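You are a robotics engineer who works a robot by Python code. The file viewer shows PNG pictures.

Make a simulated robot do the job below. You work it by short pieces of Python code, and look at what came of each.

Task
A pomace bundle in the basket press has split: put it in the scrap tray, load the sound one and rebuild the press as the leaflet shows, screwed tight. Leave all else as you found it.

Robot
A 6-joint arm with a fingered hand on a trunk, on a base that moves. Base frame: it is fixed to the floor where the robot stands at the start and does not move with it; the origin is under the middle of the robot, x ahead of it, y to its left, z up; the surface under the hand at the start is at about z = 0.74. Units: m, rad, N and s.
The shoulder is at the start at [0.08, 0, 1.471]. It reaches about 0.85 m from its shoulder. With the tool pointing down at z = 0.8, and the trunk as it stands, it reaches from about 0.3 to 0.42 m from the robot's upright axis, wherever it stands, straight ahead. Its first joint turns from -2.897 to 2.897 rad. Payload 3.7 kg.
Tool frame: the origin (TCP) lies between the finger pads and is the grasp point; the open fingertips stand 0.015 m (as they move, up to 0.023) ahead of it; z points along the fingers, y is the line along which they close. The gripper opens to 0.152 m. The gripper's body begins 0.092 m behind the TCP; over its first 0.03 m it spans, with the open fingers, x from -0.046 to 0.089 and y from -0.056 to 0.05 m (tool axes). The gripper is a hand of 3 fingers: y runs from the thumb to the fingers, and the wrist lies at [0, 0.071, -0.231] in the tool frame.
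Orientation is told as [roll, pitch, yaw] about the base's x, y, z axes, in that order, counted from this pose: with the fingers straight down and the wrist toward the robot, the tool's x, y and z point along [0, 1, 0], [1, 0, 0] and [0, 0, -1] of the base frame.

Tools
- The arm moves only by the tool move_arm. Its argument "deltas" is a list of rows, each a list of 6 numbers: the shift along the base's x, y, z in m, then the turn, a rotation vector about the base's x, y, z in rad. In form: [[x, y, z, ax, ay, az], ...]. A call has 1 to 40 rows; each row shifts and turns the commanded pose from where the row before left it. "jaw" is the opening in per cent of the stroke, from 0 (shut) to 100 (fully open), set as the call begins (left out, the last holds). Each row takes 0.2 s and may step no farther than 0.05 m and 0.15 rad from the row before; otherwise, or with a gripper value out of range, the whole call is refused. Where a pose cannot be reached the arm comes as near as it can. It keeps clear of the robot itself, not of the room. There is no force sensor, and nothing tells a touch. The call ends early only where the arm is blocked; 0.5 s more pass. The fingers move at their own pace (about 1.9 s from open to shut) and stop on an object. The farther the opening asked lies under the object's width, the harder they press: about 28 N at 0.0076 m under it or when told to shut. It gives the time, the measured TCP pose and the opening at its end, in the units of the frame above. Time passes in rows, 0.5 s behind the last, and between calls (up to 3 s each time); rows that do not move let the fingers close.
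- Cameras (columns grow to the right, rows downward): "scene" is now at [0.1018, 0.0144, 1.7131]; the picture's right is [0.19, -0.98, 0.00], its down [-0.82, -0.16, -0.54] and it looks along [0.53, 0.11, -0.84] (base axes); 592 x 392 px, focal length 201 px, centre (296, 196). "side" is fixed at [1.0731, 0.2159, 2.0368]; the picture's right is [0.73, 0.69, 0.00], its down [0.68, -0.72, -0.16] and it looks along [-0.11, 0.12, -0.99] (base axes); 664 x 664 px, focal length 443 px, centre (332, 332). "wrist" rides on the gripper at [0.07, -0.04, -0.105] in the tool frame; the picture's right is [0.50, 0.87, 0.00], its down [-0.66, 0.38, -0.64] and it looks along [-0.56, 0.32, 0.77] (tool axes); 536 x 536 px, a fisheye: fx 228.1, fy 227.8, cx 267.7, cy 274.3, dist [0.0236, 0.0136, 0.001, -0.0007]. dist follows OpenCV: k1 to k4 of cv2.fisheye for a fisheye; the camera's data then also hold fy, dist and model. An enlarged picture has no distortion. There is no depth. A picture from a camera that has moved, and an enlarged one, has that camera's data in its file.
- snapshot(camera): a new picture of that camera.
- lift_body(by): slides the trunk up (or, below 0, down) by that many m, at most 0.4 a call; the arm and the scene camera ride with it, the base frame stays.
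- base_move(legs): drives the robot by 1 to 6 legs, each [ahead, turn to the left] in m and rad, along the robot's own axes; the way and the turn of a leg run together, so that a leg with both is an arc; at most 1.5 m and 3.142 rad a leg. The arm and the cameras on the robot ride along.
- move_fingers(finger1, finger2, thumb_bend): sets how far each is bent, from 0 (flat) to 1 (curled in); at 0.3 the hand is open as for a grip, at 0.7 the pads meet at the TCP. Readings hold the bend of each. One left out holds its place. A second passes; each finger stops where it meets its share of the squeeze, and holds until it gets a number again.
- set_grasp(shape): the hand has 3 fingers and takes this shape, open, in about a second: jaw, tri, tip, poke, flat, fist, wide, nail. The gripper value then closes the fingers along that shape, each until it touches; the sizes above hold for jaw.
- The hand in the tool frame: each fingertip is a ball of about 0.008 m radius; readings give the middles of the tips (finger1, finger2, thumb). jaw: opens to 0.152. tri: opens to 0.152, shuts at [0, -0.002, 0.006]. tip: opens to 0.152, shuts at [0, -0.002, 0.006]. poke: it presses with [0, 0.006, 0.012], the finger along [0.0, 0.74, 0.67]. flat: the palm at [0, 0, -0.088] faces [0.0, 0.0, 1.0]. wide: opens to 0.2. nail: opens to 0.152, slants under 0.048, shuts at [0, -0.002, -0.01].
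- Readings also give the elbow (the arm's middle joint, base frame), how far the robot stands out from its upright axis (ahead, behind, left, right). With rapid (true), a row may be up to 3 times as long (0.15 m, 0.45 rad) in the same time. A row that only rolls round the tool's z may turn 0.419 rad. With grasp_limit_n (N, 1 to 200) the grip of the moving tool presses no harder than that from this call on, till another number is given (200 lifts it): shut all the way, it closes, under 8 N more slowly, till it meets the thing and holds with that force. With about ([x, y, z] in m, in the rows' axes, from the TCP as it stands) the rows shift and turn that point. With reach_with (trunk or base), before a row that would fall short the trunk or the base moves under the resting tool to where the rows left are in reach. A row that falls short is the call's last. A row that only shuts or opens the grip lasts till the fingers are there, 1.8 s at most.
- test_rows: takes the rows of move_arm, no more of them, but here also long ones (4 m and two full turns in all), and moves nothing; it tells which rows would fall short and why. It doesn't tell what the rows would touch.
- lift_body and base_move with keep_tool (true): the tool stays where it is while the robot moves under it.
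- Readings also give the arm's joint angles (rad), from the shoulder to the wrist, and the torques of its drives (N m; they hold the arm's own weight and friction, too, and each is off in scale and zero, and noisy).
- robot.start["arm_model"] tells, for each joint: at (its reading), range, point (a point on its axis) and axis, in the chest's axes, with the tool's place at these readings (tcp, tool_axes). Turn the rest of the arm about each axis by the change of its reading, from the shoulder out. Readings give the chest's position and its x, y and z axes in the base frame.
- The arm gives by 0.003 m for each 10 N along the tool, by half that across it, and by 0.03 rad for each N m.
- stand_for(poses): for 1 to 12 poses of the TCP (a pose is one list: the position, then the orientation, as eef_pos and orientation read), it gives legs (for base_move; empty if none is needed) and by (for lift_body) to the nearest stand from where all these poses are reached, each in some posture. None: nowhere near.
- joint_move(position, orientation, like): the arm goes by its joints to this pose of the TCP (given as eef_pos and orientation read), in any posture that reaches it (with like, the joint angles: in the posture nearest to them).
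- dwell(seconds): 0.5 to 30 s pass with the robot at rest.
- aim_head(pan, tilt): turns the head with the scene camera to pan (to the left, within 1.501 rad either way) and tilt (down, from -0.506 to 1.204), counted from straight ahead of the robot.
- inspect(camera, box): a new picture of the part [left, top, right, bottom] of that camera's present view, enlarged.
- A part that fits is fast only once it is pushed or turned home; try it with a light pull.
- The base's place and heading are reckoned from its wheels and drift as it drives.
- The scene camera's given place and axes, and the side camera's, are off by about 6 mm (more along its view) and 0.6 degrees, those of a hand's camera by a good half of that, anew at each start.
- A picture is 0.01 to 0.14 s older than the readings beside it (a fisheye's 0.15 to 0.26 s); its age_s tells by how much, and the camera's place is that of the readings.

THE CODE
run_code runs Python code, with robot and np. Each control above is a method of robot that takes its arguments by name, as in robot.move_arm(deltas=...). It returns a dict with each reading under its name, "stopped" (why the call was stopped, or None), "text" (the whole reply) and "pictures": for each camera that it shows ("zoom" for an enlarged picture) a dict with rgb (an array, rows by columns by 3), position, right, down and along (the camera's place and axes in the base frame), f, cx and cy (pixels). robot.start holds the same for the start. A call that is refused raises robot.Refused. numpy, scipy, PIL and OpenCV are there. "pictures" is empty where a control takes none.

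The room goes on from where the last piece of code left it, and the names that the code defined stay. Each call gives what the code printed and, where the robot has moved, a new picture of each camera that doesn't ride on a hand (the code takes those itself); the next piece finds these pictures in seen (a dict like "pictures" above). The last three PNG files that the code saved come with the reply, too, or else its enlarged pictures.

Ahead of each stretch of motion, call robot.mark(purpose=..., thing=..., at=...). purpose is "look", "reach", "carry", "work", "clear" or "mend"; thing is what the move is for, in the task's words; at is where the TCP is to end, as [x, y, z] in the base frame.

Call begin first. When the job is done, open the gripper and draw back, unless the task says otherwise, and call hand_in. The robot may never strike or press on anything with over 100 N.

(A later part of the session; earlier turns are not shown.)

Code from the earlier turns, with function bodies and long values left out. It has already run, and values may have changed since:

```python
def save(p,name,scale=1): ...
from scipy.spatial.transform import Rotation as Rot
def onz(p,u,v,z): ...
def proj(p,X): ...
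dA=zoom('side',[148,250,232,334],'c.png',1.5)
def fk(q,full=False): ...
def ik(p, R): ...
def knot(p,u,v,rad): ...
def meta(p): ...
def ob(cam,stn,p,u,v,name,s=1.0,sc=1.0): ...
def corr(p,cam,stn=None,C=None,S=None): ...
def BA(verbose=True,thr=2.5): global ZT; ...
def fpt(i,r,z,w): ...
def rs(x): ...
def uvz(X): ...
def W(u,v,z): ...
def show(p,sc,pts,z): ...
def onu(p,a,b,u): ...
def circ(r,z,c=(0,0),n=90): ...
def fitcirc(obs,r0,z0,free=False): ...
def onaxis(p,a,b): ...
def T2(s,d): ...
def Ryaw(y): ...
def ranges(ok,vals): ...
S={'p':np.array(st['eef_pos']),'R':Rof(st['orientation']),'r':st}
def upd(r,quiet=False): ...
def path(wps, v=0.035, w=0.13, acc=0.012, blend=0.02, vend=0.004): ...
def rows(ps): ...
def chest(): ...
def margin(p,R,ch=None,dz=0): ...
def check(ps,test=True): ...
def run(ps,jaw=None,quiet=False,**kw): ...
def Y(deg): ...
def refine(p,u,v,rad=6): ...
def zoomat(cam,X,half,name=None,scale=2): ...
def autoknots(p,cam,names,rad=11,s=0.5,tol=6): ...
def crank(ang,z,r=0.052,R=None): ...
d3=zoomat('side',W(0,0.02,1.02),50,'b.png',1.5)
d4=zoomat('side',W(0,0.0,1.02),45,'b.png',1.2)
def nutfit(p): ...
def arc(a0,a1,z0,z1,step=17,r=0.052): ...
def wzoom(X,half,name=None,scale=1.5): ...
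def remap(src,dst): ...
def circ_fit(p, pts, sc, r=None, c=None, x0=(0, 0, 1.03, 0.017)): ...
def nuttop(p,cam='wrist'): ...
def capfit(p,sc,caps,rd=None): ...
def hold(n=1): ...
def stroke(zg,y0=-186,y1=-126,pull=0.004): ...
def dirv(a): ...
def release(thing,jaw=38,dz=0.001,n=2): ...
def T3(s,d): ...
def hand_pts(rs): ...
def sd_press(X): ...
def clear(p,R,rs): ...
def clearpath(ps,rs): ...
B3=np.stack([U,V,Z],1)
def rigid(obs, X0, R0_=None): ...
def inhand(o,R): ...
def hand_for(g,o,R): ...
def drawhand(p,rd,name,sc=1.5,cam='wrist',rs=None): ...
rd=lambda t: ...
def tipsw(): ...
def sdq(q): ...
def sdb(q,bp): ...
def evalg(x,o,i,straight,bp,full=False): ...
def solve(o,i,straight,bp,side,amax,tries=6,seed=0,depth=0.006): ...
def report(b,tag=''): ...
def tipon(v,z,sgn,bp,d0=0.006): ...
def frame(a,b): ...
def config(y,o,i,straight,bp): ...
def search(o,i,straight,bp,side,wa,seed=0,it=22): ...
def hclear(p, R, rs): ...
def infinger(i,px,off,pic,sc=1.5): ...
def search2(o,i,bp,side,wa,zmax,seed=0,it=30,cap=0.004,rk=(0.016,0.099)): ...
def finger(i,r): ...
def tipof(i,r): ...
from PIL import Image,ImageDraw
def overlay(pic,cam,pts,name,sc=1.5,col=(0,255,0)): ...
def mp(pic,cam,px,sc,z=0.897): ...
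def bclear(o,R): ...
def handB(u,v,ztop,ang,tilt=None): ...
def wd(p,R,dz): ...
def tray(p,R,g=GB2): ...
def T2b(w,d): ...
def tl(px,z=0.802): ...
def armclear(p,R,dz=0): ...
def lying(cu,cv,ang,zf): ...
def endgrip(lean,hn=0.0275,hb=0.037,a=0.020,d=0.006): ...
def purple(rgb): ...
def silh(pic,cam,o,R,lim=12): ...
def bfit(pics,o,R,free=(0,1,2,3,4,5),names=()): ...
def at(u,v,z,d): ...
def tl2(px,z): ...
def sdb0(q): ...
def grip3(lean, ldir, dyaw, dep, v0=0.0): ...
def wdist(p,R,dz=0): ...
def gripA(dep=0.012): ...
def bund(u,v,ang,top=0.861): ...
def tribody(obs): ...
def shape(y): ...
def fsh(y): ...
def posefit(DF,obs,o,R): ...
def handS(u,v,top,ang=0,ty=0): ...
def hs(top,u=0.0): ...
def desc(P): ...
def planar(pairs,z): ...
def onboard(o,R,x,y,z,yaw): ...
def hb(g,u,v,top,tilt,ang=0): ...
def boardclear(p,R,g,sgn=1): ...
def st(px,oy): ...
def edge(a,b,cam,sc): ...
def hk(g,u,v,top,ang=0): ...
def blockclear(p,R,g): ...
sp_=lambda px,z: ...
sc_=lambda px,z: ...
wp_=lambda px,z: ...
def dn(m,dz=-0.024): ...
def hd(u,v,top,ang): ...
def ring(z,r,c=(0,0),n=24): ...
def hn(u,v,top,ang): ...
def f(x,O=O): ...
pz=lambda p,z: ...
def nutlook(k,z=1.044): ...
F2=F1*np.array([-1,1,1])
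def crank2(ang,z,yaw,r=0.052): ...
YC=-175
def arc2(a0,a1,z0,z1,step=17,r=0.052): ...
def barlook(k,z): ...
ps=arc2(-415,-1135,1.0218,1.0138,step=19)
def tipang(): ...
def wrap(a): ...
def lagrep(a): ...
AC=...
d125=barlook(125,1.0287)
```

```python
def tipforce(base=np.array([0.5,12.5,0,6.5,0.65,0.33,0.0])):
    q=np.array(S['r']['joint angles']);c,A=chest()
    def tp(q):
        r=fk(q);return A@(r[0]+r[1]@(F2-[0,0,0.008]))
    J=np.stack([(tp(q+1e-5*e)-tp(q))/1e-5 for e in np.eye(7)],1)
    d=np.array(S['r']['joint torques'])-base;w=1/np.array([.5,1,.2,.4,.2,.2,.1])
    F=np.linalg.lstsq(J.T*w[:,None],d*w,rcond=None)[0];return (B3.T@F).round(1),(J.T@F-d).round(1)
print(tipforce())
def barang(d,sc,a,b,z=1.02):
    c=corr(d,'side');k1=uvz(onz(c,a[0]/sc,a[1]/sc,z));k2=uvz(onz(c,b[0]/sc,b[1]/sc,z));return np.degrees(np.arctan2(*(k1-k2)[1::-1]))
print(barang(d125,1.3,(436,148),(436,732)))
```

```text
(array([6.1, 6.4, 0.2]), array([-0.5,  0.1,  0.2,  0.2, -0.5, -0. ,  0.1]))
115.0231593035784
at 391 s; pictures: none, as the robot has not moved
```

```python
for k in range(4):
    t0=tipang()[0]
    run([crank2(AC-4,1.0125,YC),crank2(AC-8,1.0125,YC)],quiet=True);AC-=8
    lagrep(AC);F=tipforce()[0];print('  tip moved %.1f deg, F'%(t0-tipang()[0]),F,np.linalg.norm(F).round(1))
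    if np.linalg.norm(F)>20 or t0-tipang()[0]<1.5: break
d126=barlook(126,1.0280)
w126=wzoom(W(0,0,1.005),70,'w126.png',1.4)
```

```text
cmd 117 lag 9.7 r 0.0503 z 1.0099 err [-4.  -5.7 -2.2] rot [0.004 0.002 0.029] bend [0.29, 0.3, 0.3] tq [-2.5 15.6  0.2  7.2  3.7  2.1  1.6]
  tip moved 6.1 deg, F [9.9 9.2 1.8] 13.6
cmd 109 lag 12.0 r 0.0513 z 1.0106 err [-5.6 -5.2 -1.5] rot [0.002 0.001 0.042] bend [0.29, 0.28, 0.3] tq [-3.1 16.9  0.1  8.2  3.7  2.7  1.9]
  tip moved 5.6 deg, F [12.2  9.7  4.1] 16.1
cmd 101 lag 16.6 r 0.0533 z 1.0115 err [-9.  -4.7 -2.2] rot [0.    0.006 0.053] bend [0.29, 0.27, 0.3] tq [-3.8 19.6  0.4  9.4  4.6  3.7  2.3]
  tip moved 3.5 deg, F [16.9 10.9  6.9] 21.3
attempt to get argmax of an empty sequence
at 395 s; pictures: scene, side, d126.png, w126.png
```

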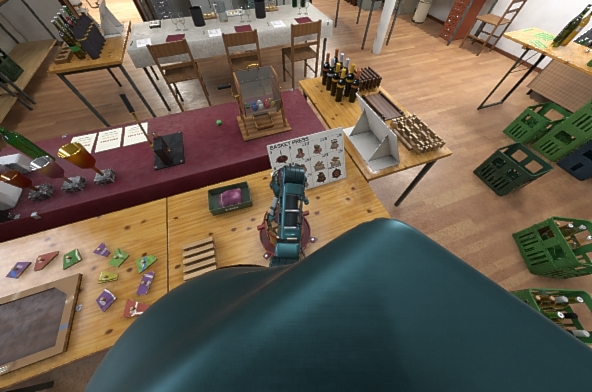

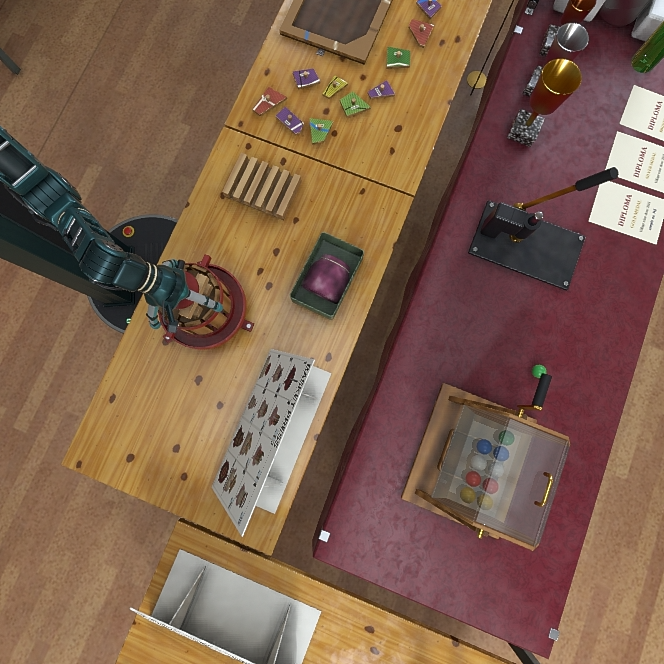

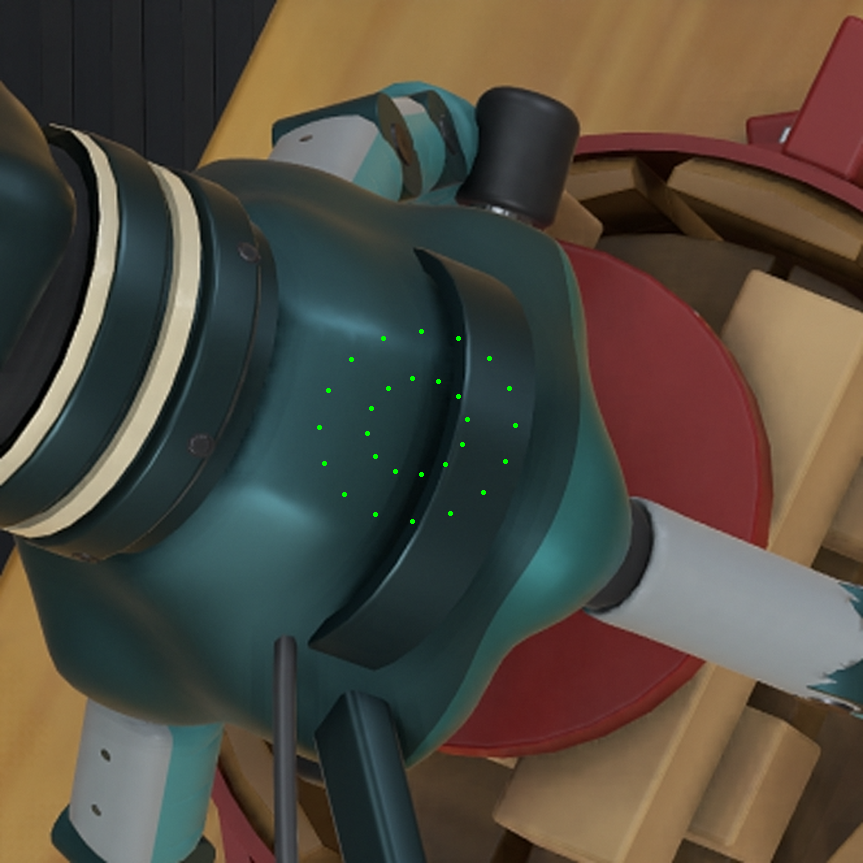

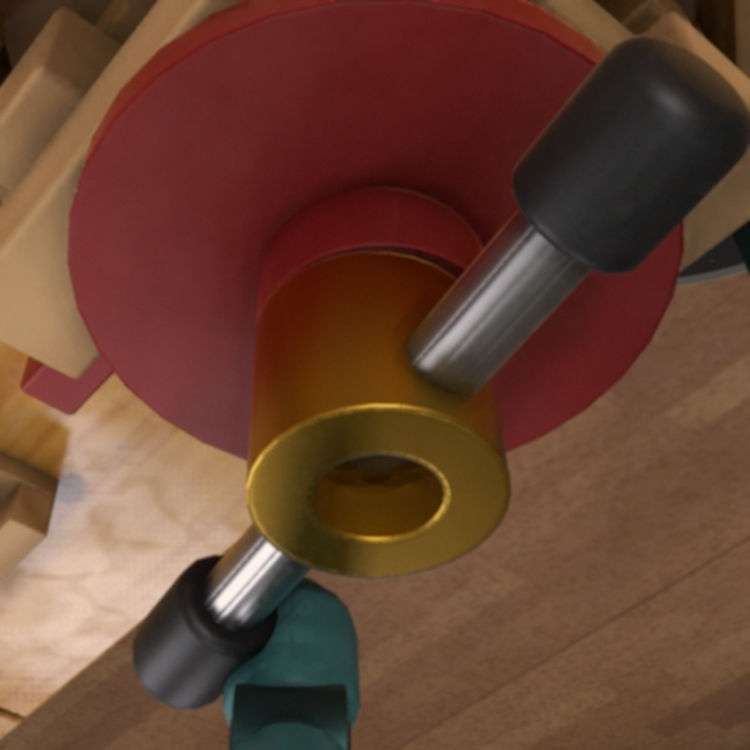

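```python
cands=[]
for k,v in list(globals().items()):
    if isinstance(v,dict) and 'rgb' in v and 'position' in v and np.linalg.norm(np.array(v['position'])-[1.0731,0.2159,2.0368])<0.02:
        try:
            a,b=proj(corr(v,'side'),W(0,0,1.03))[0]
            if 0<a<v['rgb'].shape[1] and 0<b<v['rgb'].shape[0]:
                r=nutfit(v)
                if r[1]>0.5: print(k,round(v['f']),r[0].round(5),round(r[1],3))
        except Exception as e: pass
print(nutfit(robot.start['pictures']['side']))
```

```text
dA 3501 [-0.0001 -0.0002  1.0286] 0.653
cD 3501 [-0.0009 -0.0038  1.0255] 0.653
dH2 2101 [0.0001 0.0006 1.0288] 0.666
d3 2941 [0.     0.0001 1.0283] 0.698
d4 3268 [0.     0.0001 1.0283] 0.702
d8 3268 [0.     0.     1.0408] 0.701
cd8 3268 [-0.0004 -0.0019  1.0315] 0.701
d122 4596 [-0.     -0.      1.0381] 0.713
d123 4596 [0.     0.     1.0302] 0.698
d124 4596 [-0.     -0.      1.0291] 0.7
Traceback (most recent call last):
  File "code212", line 10, in <module>
    print(nutfit(robot.start['pictures']['side']))
          ~~~~~~^^^^^^^^^^^^^^^^^^^^^^^^^^^^^^^^^
  File "code25", line 6, in nutfit
    m&=np.hypot(xx-a,yy-b)<rad;m=ndi.binary_opening(m,iterations=1);lab,n=ndi.label(m);k=np.argmax(np.bincount(lab.ravel())[1:])+1;m=ndi.binary_fill_holes(lab==k)
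                                                                                         ~~~~~~~~~^^^^^^^^^^^^^^^^^^^^^^^^^^^^^^
ValueError: attempt to get argmax of an empty sequence
at 395 s; pictures: none, as the robot has not moved
```

```python
save(d3,'old_d3.png',1.2);save(d4,'old_d4.png',1.2);save(dA,'old_dA.png',1.2)
```

```text
at 395 s; pictures: old_d3.png, old_d4.png, old_dA.png
```

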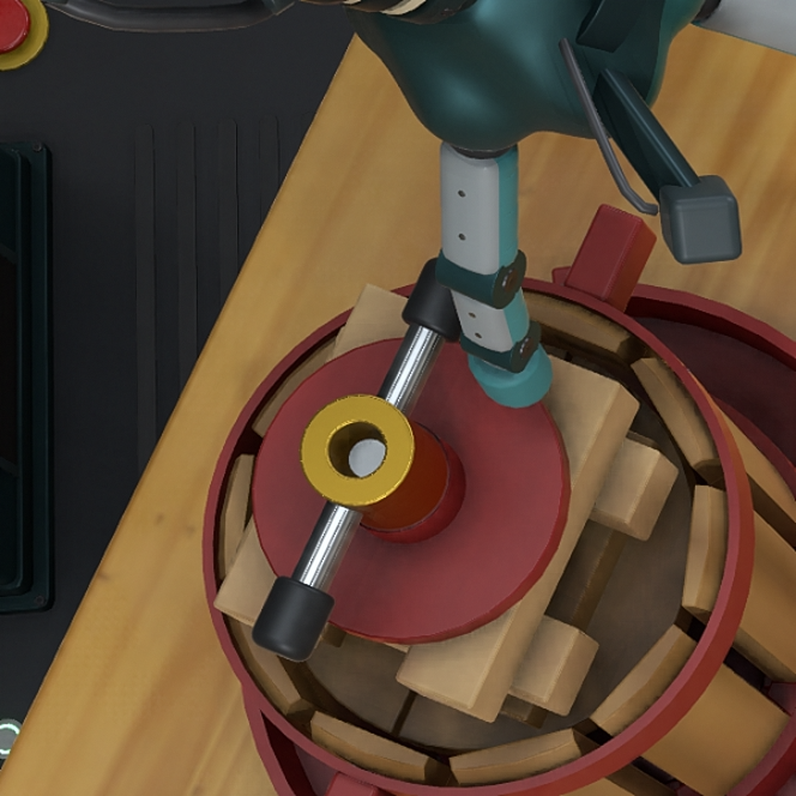

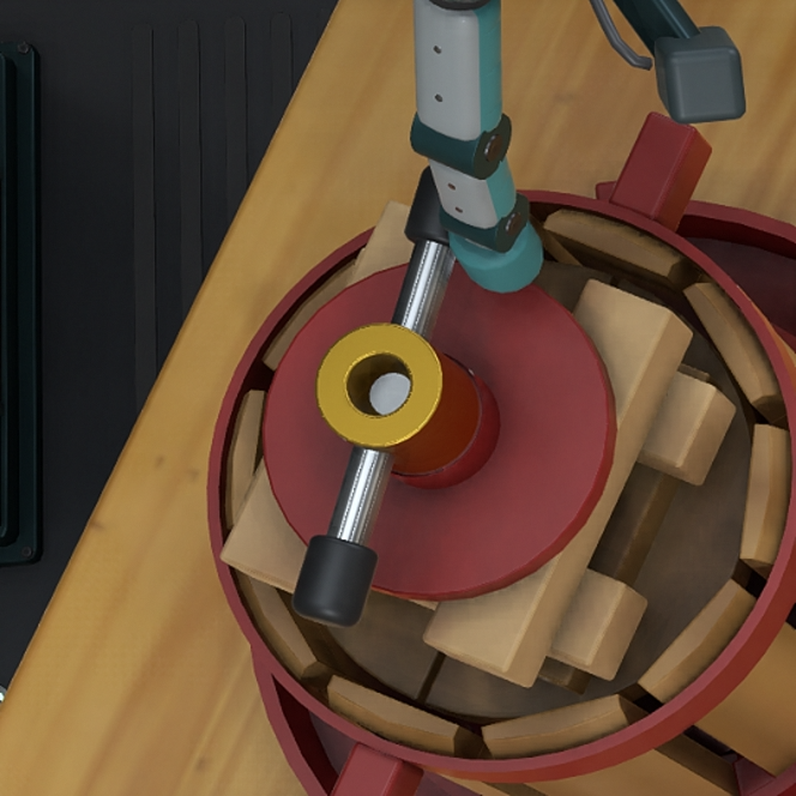

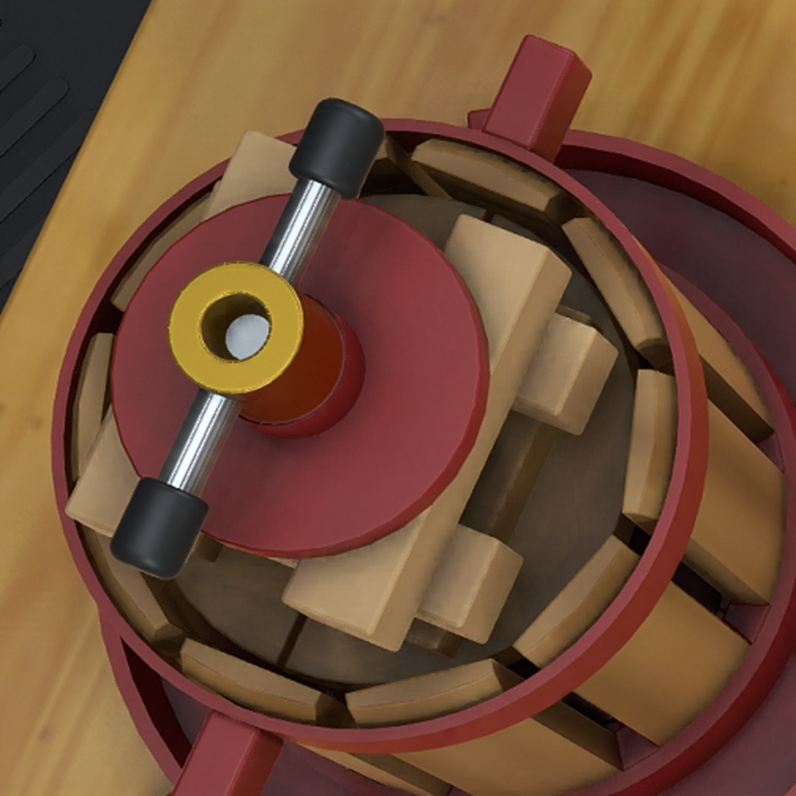

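```python
t0=tipang()[0]
run([crank2(AC-3.5,1.0120,YC,r=0.0515),crank2(AC-7,1.0120,YC,r=0.051)],quiet=True);AC-=7
lagrep(AC);F=tipforce()[0];print('  tip moved %.1f deg, F'%(t0-tipang()[0]),F,np.linalg.norm(F).round(1))
d127=barlook(127,1.0280)
w127=wzoom(W(0,0,1.005),70,'w127.png',1.4)
```

```text
cmd 94 lag 20.6 r 0.0523 z 1.0112 err [-12.1  -3.9  -2.4] rot [0.004 0.009 0.059] bend [0.29, 0.27, 0.3] tq [-2.4 21.6  0.1  9.9  4.   5.   1.9]
  tip moved 2.9 deg, F [21.1  6.9  6.1] 23.0
attempt to get argmax of an empty sequence
at 397 s; pictures: scene, side, d127.png, w127.png
```

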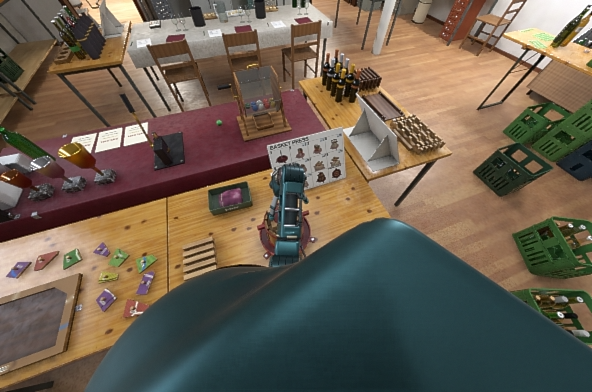

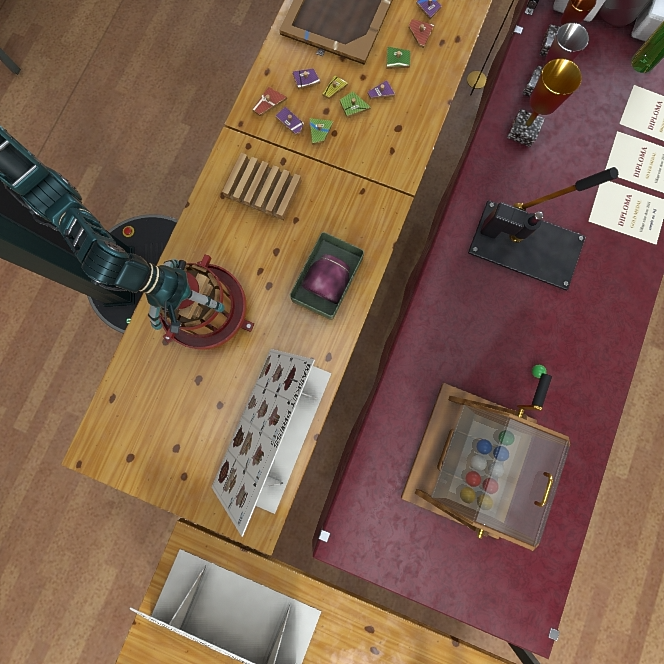

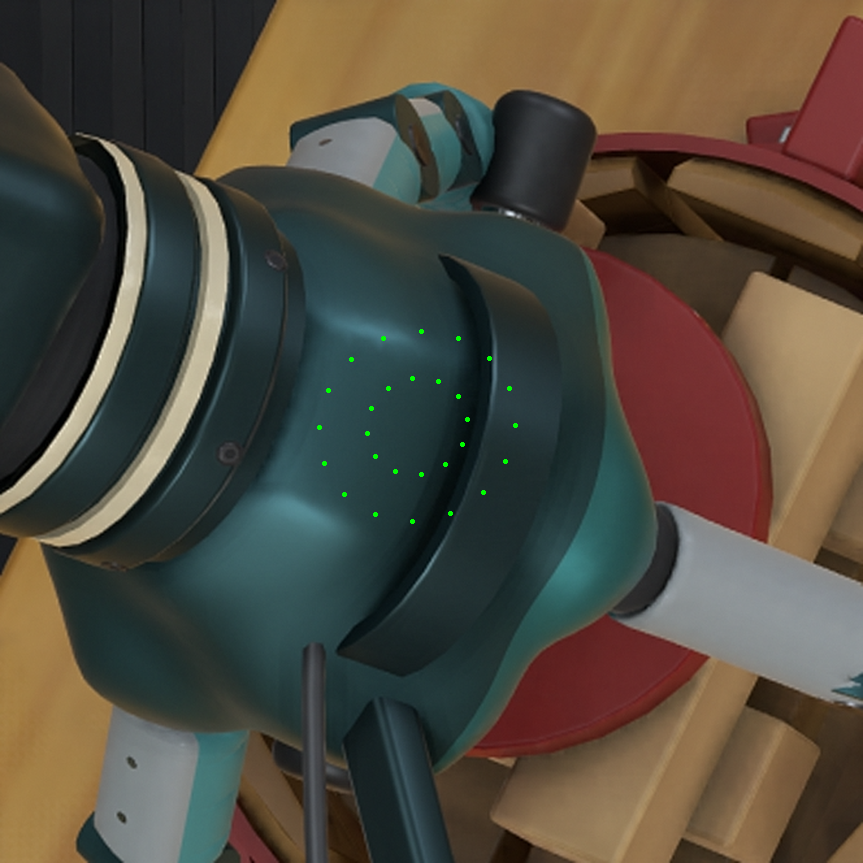

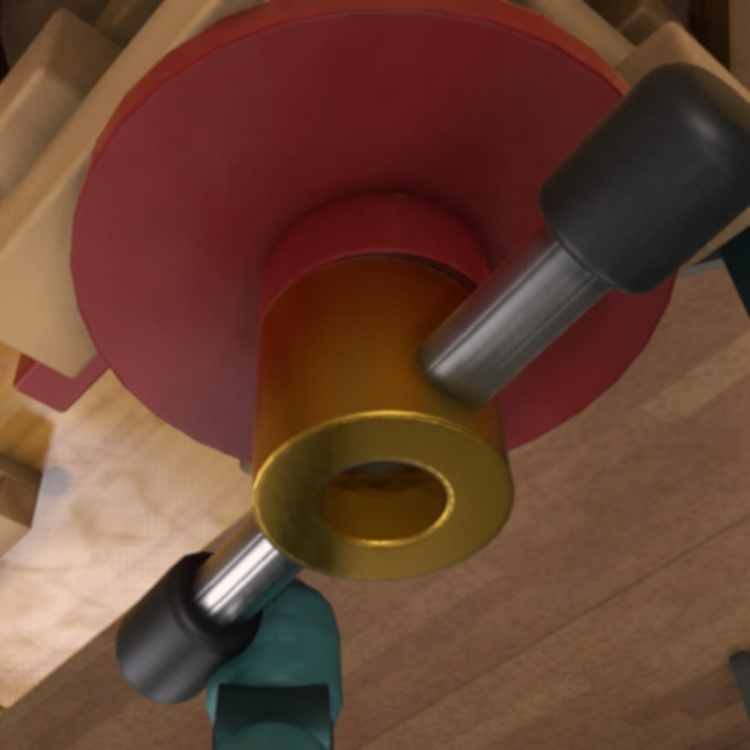

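```python
pb,Rb=crank2(124,1.0135,YC,r=0.053)
pe=W(-0.045,-0.22,1.075)
ps=path([(crank2(110,1.0125,YC)[0],Rb,0.008),(pb,Rb,0.01),(pb+[0,0,0.048],Rb,0.02),(pe,Y(-178))],v=0.035,blend=0.008)
print(np.round([margin(*a)[1] for a in ps],2));print(np.array([uvz(p+R@F2) for p,R in ps]).round(3))
t=robot.test_rows(deltas=rows(ps)[:40])['text'];print(t[:200])
if 'every row is in reach' in t:
    robot.mark(purpose='clear',thing='nut',at=list(map(float,pe)))
    run(ps,jaw=100)
    d128=barlook(128,1.0280)
    d129=zoomat('side',W(0.0,0,0.92),55,'d129.png',1.3)
    s129=zoomat('scene',W(0.0,0,0.92),36,'s129.png',1.6)
```

```text
[0.28 0.29 0.3  0.29 0.27 0.26 0.28 0.34 0.35 0.34 0.34 0.34 0.34 0.35]
[[-0.011  0.05   1.012]
 [-0.018  0.048  1.013]
 [-0.026  0.046  1.014]
 [-0.03   0.044  1.021]
 [-0.03   0.044  1.039]
 [-0.03   0.043  1.057]
 [-0.035  0.027  1.062]
 [-0.044 -0.003  1.063]
 [-0.054 -0.033  1.065]
 [-0.063 -0.064  1.066]
 [-0.073 -0.095  1.067]
 [-0.082 -0.122  1.068]
 [-0.087 -0.141  1.069]
 [-0.09  -0.149  1.07 ]]
every row is in reach
fingertips at the last pose, as now bent (base frame): [[0.649, -0.147, 1.068], [0.589, -0.012, 1.07], [0.736, -0.029, 1.069]]
t 400.4 stop None uvz [-0.0448 -0.2187  1.0741] err [-0.0003  0.0013 -0.0009] [0.0059 0.0015 0.0045] w 0.1522 bend [0.29, 0.3, 0.3] chest 1.4665 
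 q [1.358, 0.539, 0.0, 1.607, 0.555, -1.674, 2.398] tq [1.09, 16.32, -0.42, 5.97, 0.46, 0.38, -0.23]
(array([0.    , 0.0001, 1.0283]), 0.6960852577989181)
at 400 s; pictures: scene, side, d128.png, d129.png, s129.png
```

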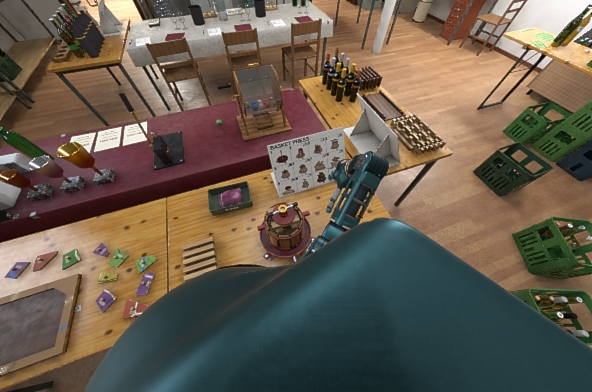

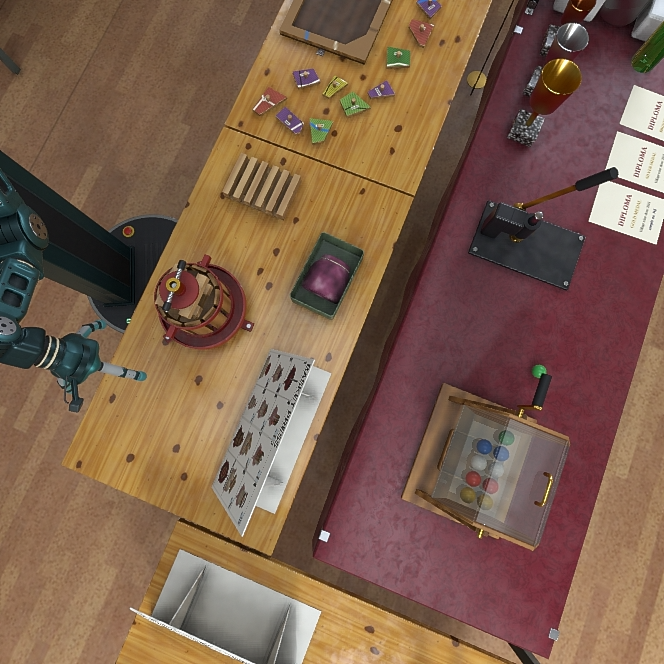

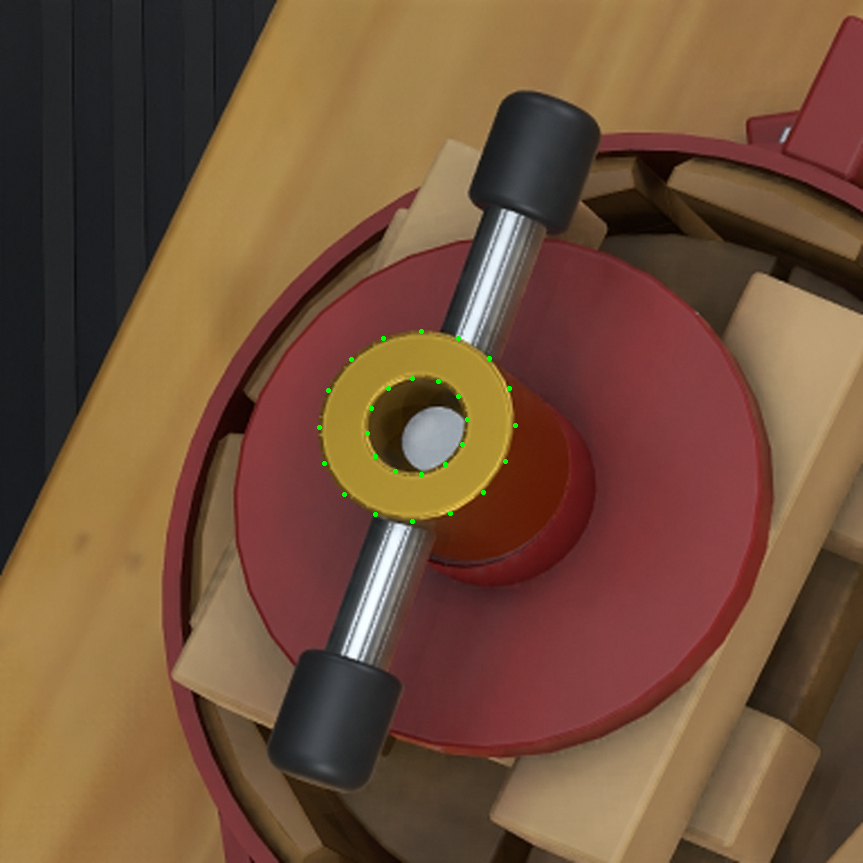

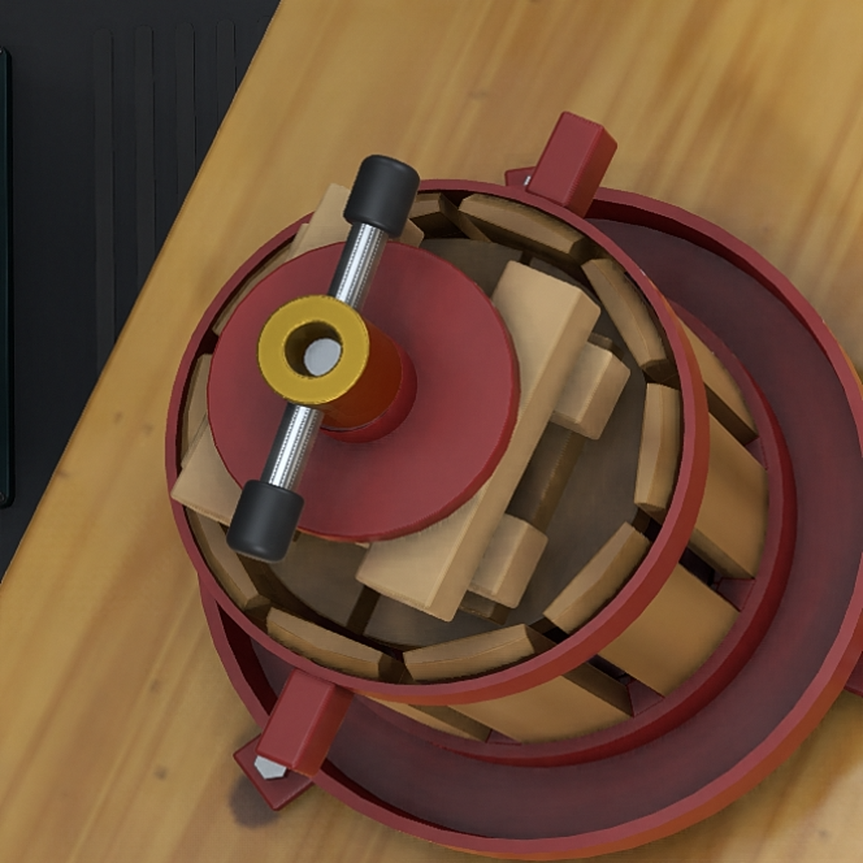

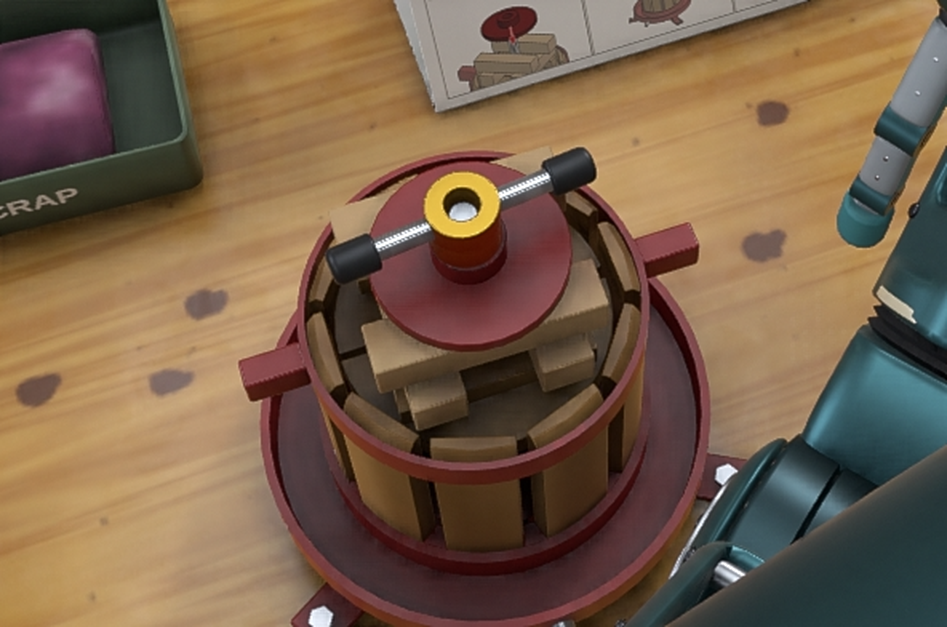

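```python
a=robot.start['pictures']['side']['rgb'];b=robot.snapshot(camera='side')['pictures']['side']['rgb']
Image.fromarray(np.hstack([a,b])).save('cmp.png')
t130=zoomat('side',onz(corr(robot.start['pictures']['side'],'side'),328,276,0.76),55,'t130.png',1.1)
print(barang(d128,1.3,(535,160),(335,718)))
```

```text
95.50851559353545
at 400 s; pictures: cmp.png, t130.png
```

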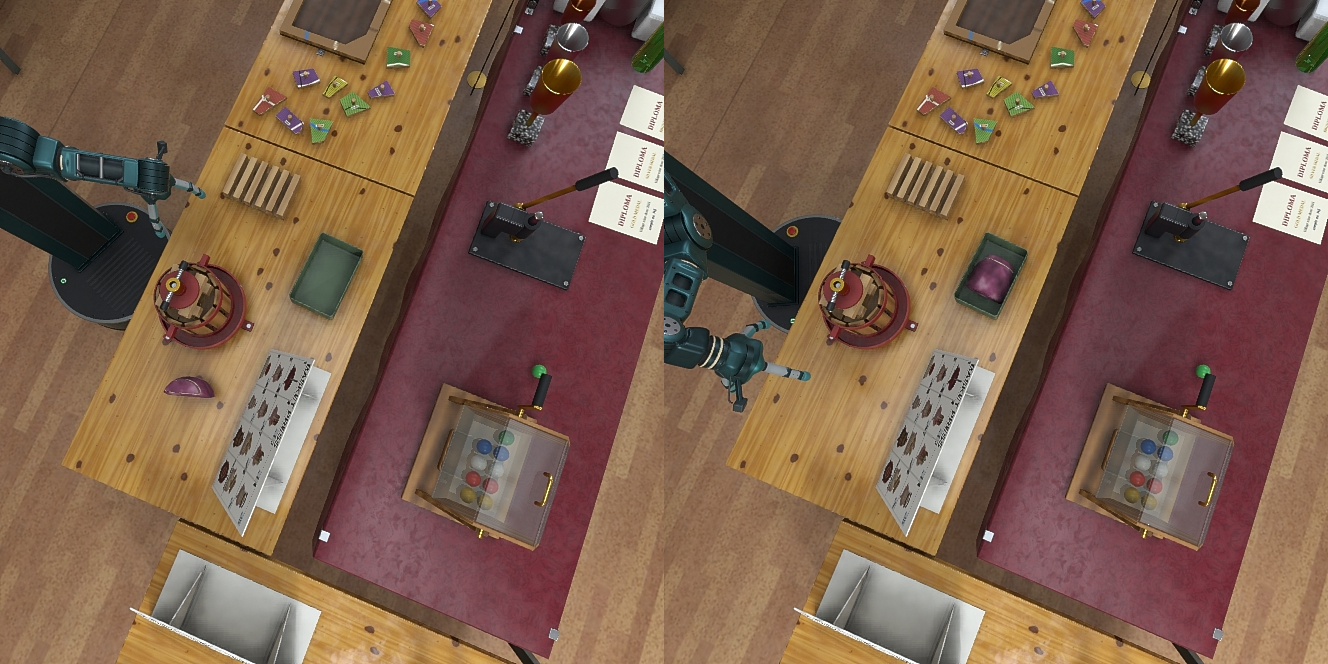

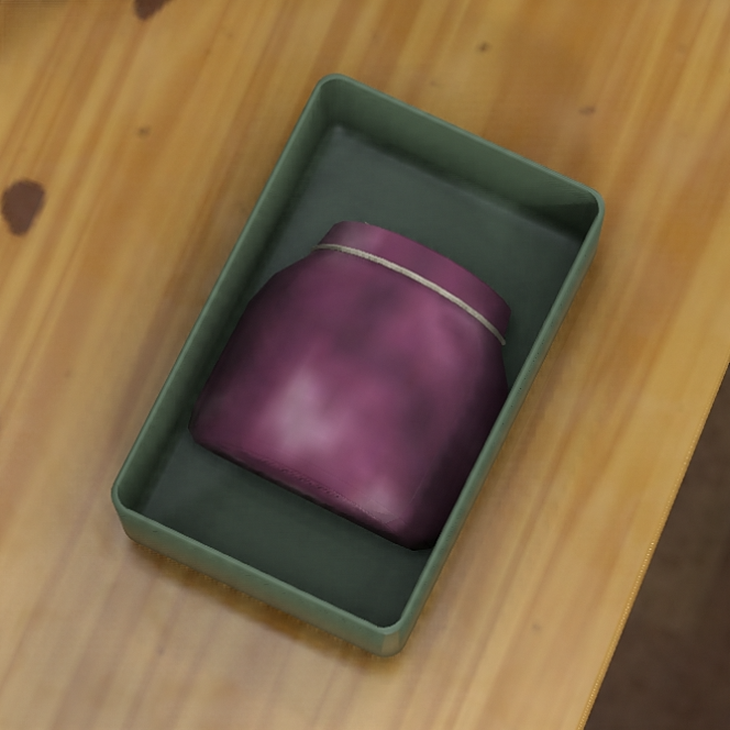

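Request:
hand_in()

```text
Handed in.
```

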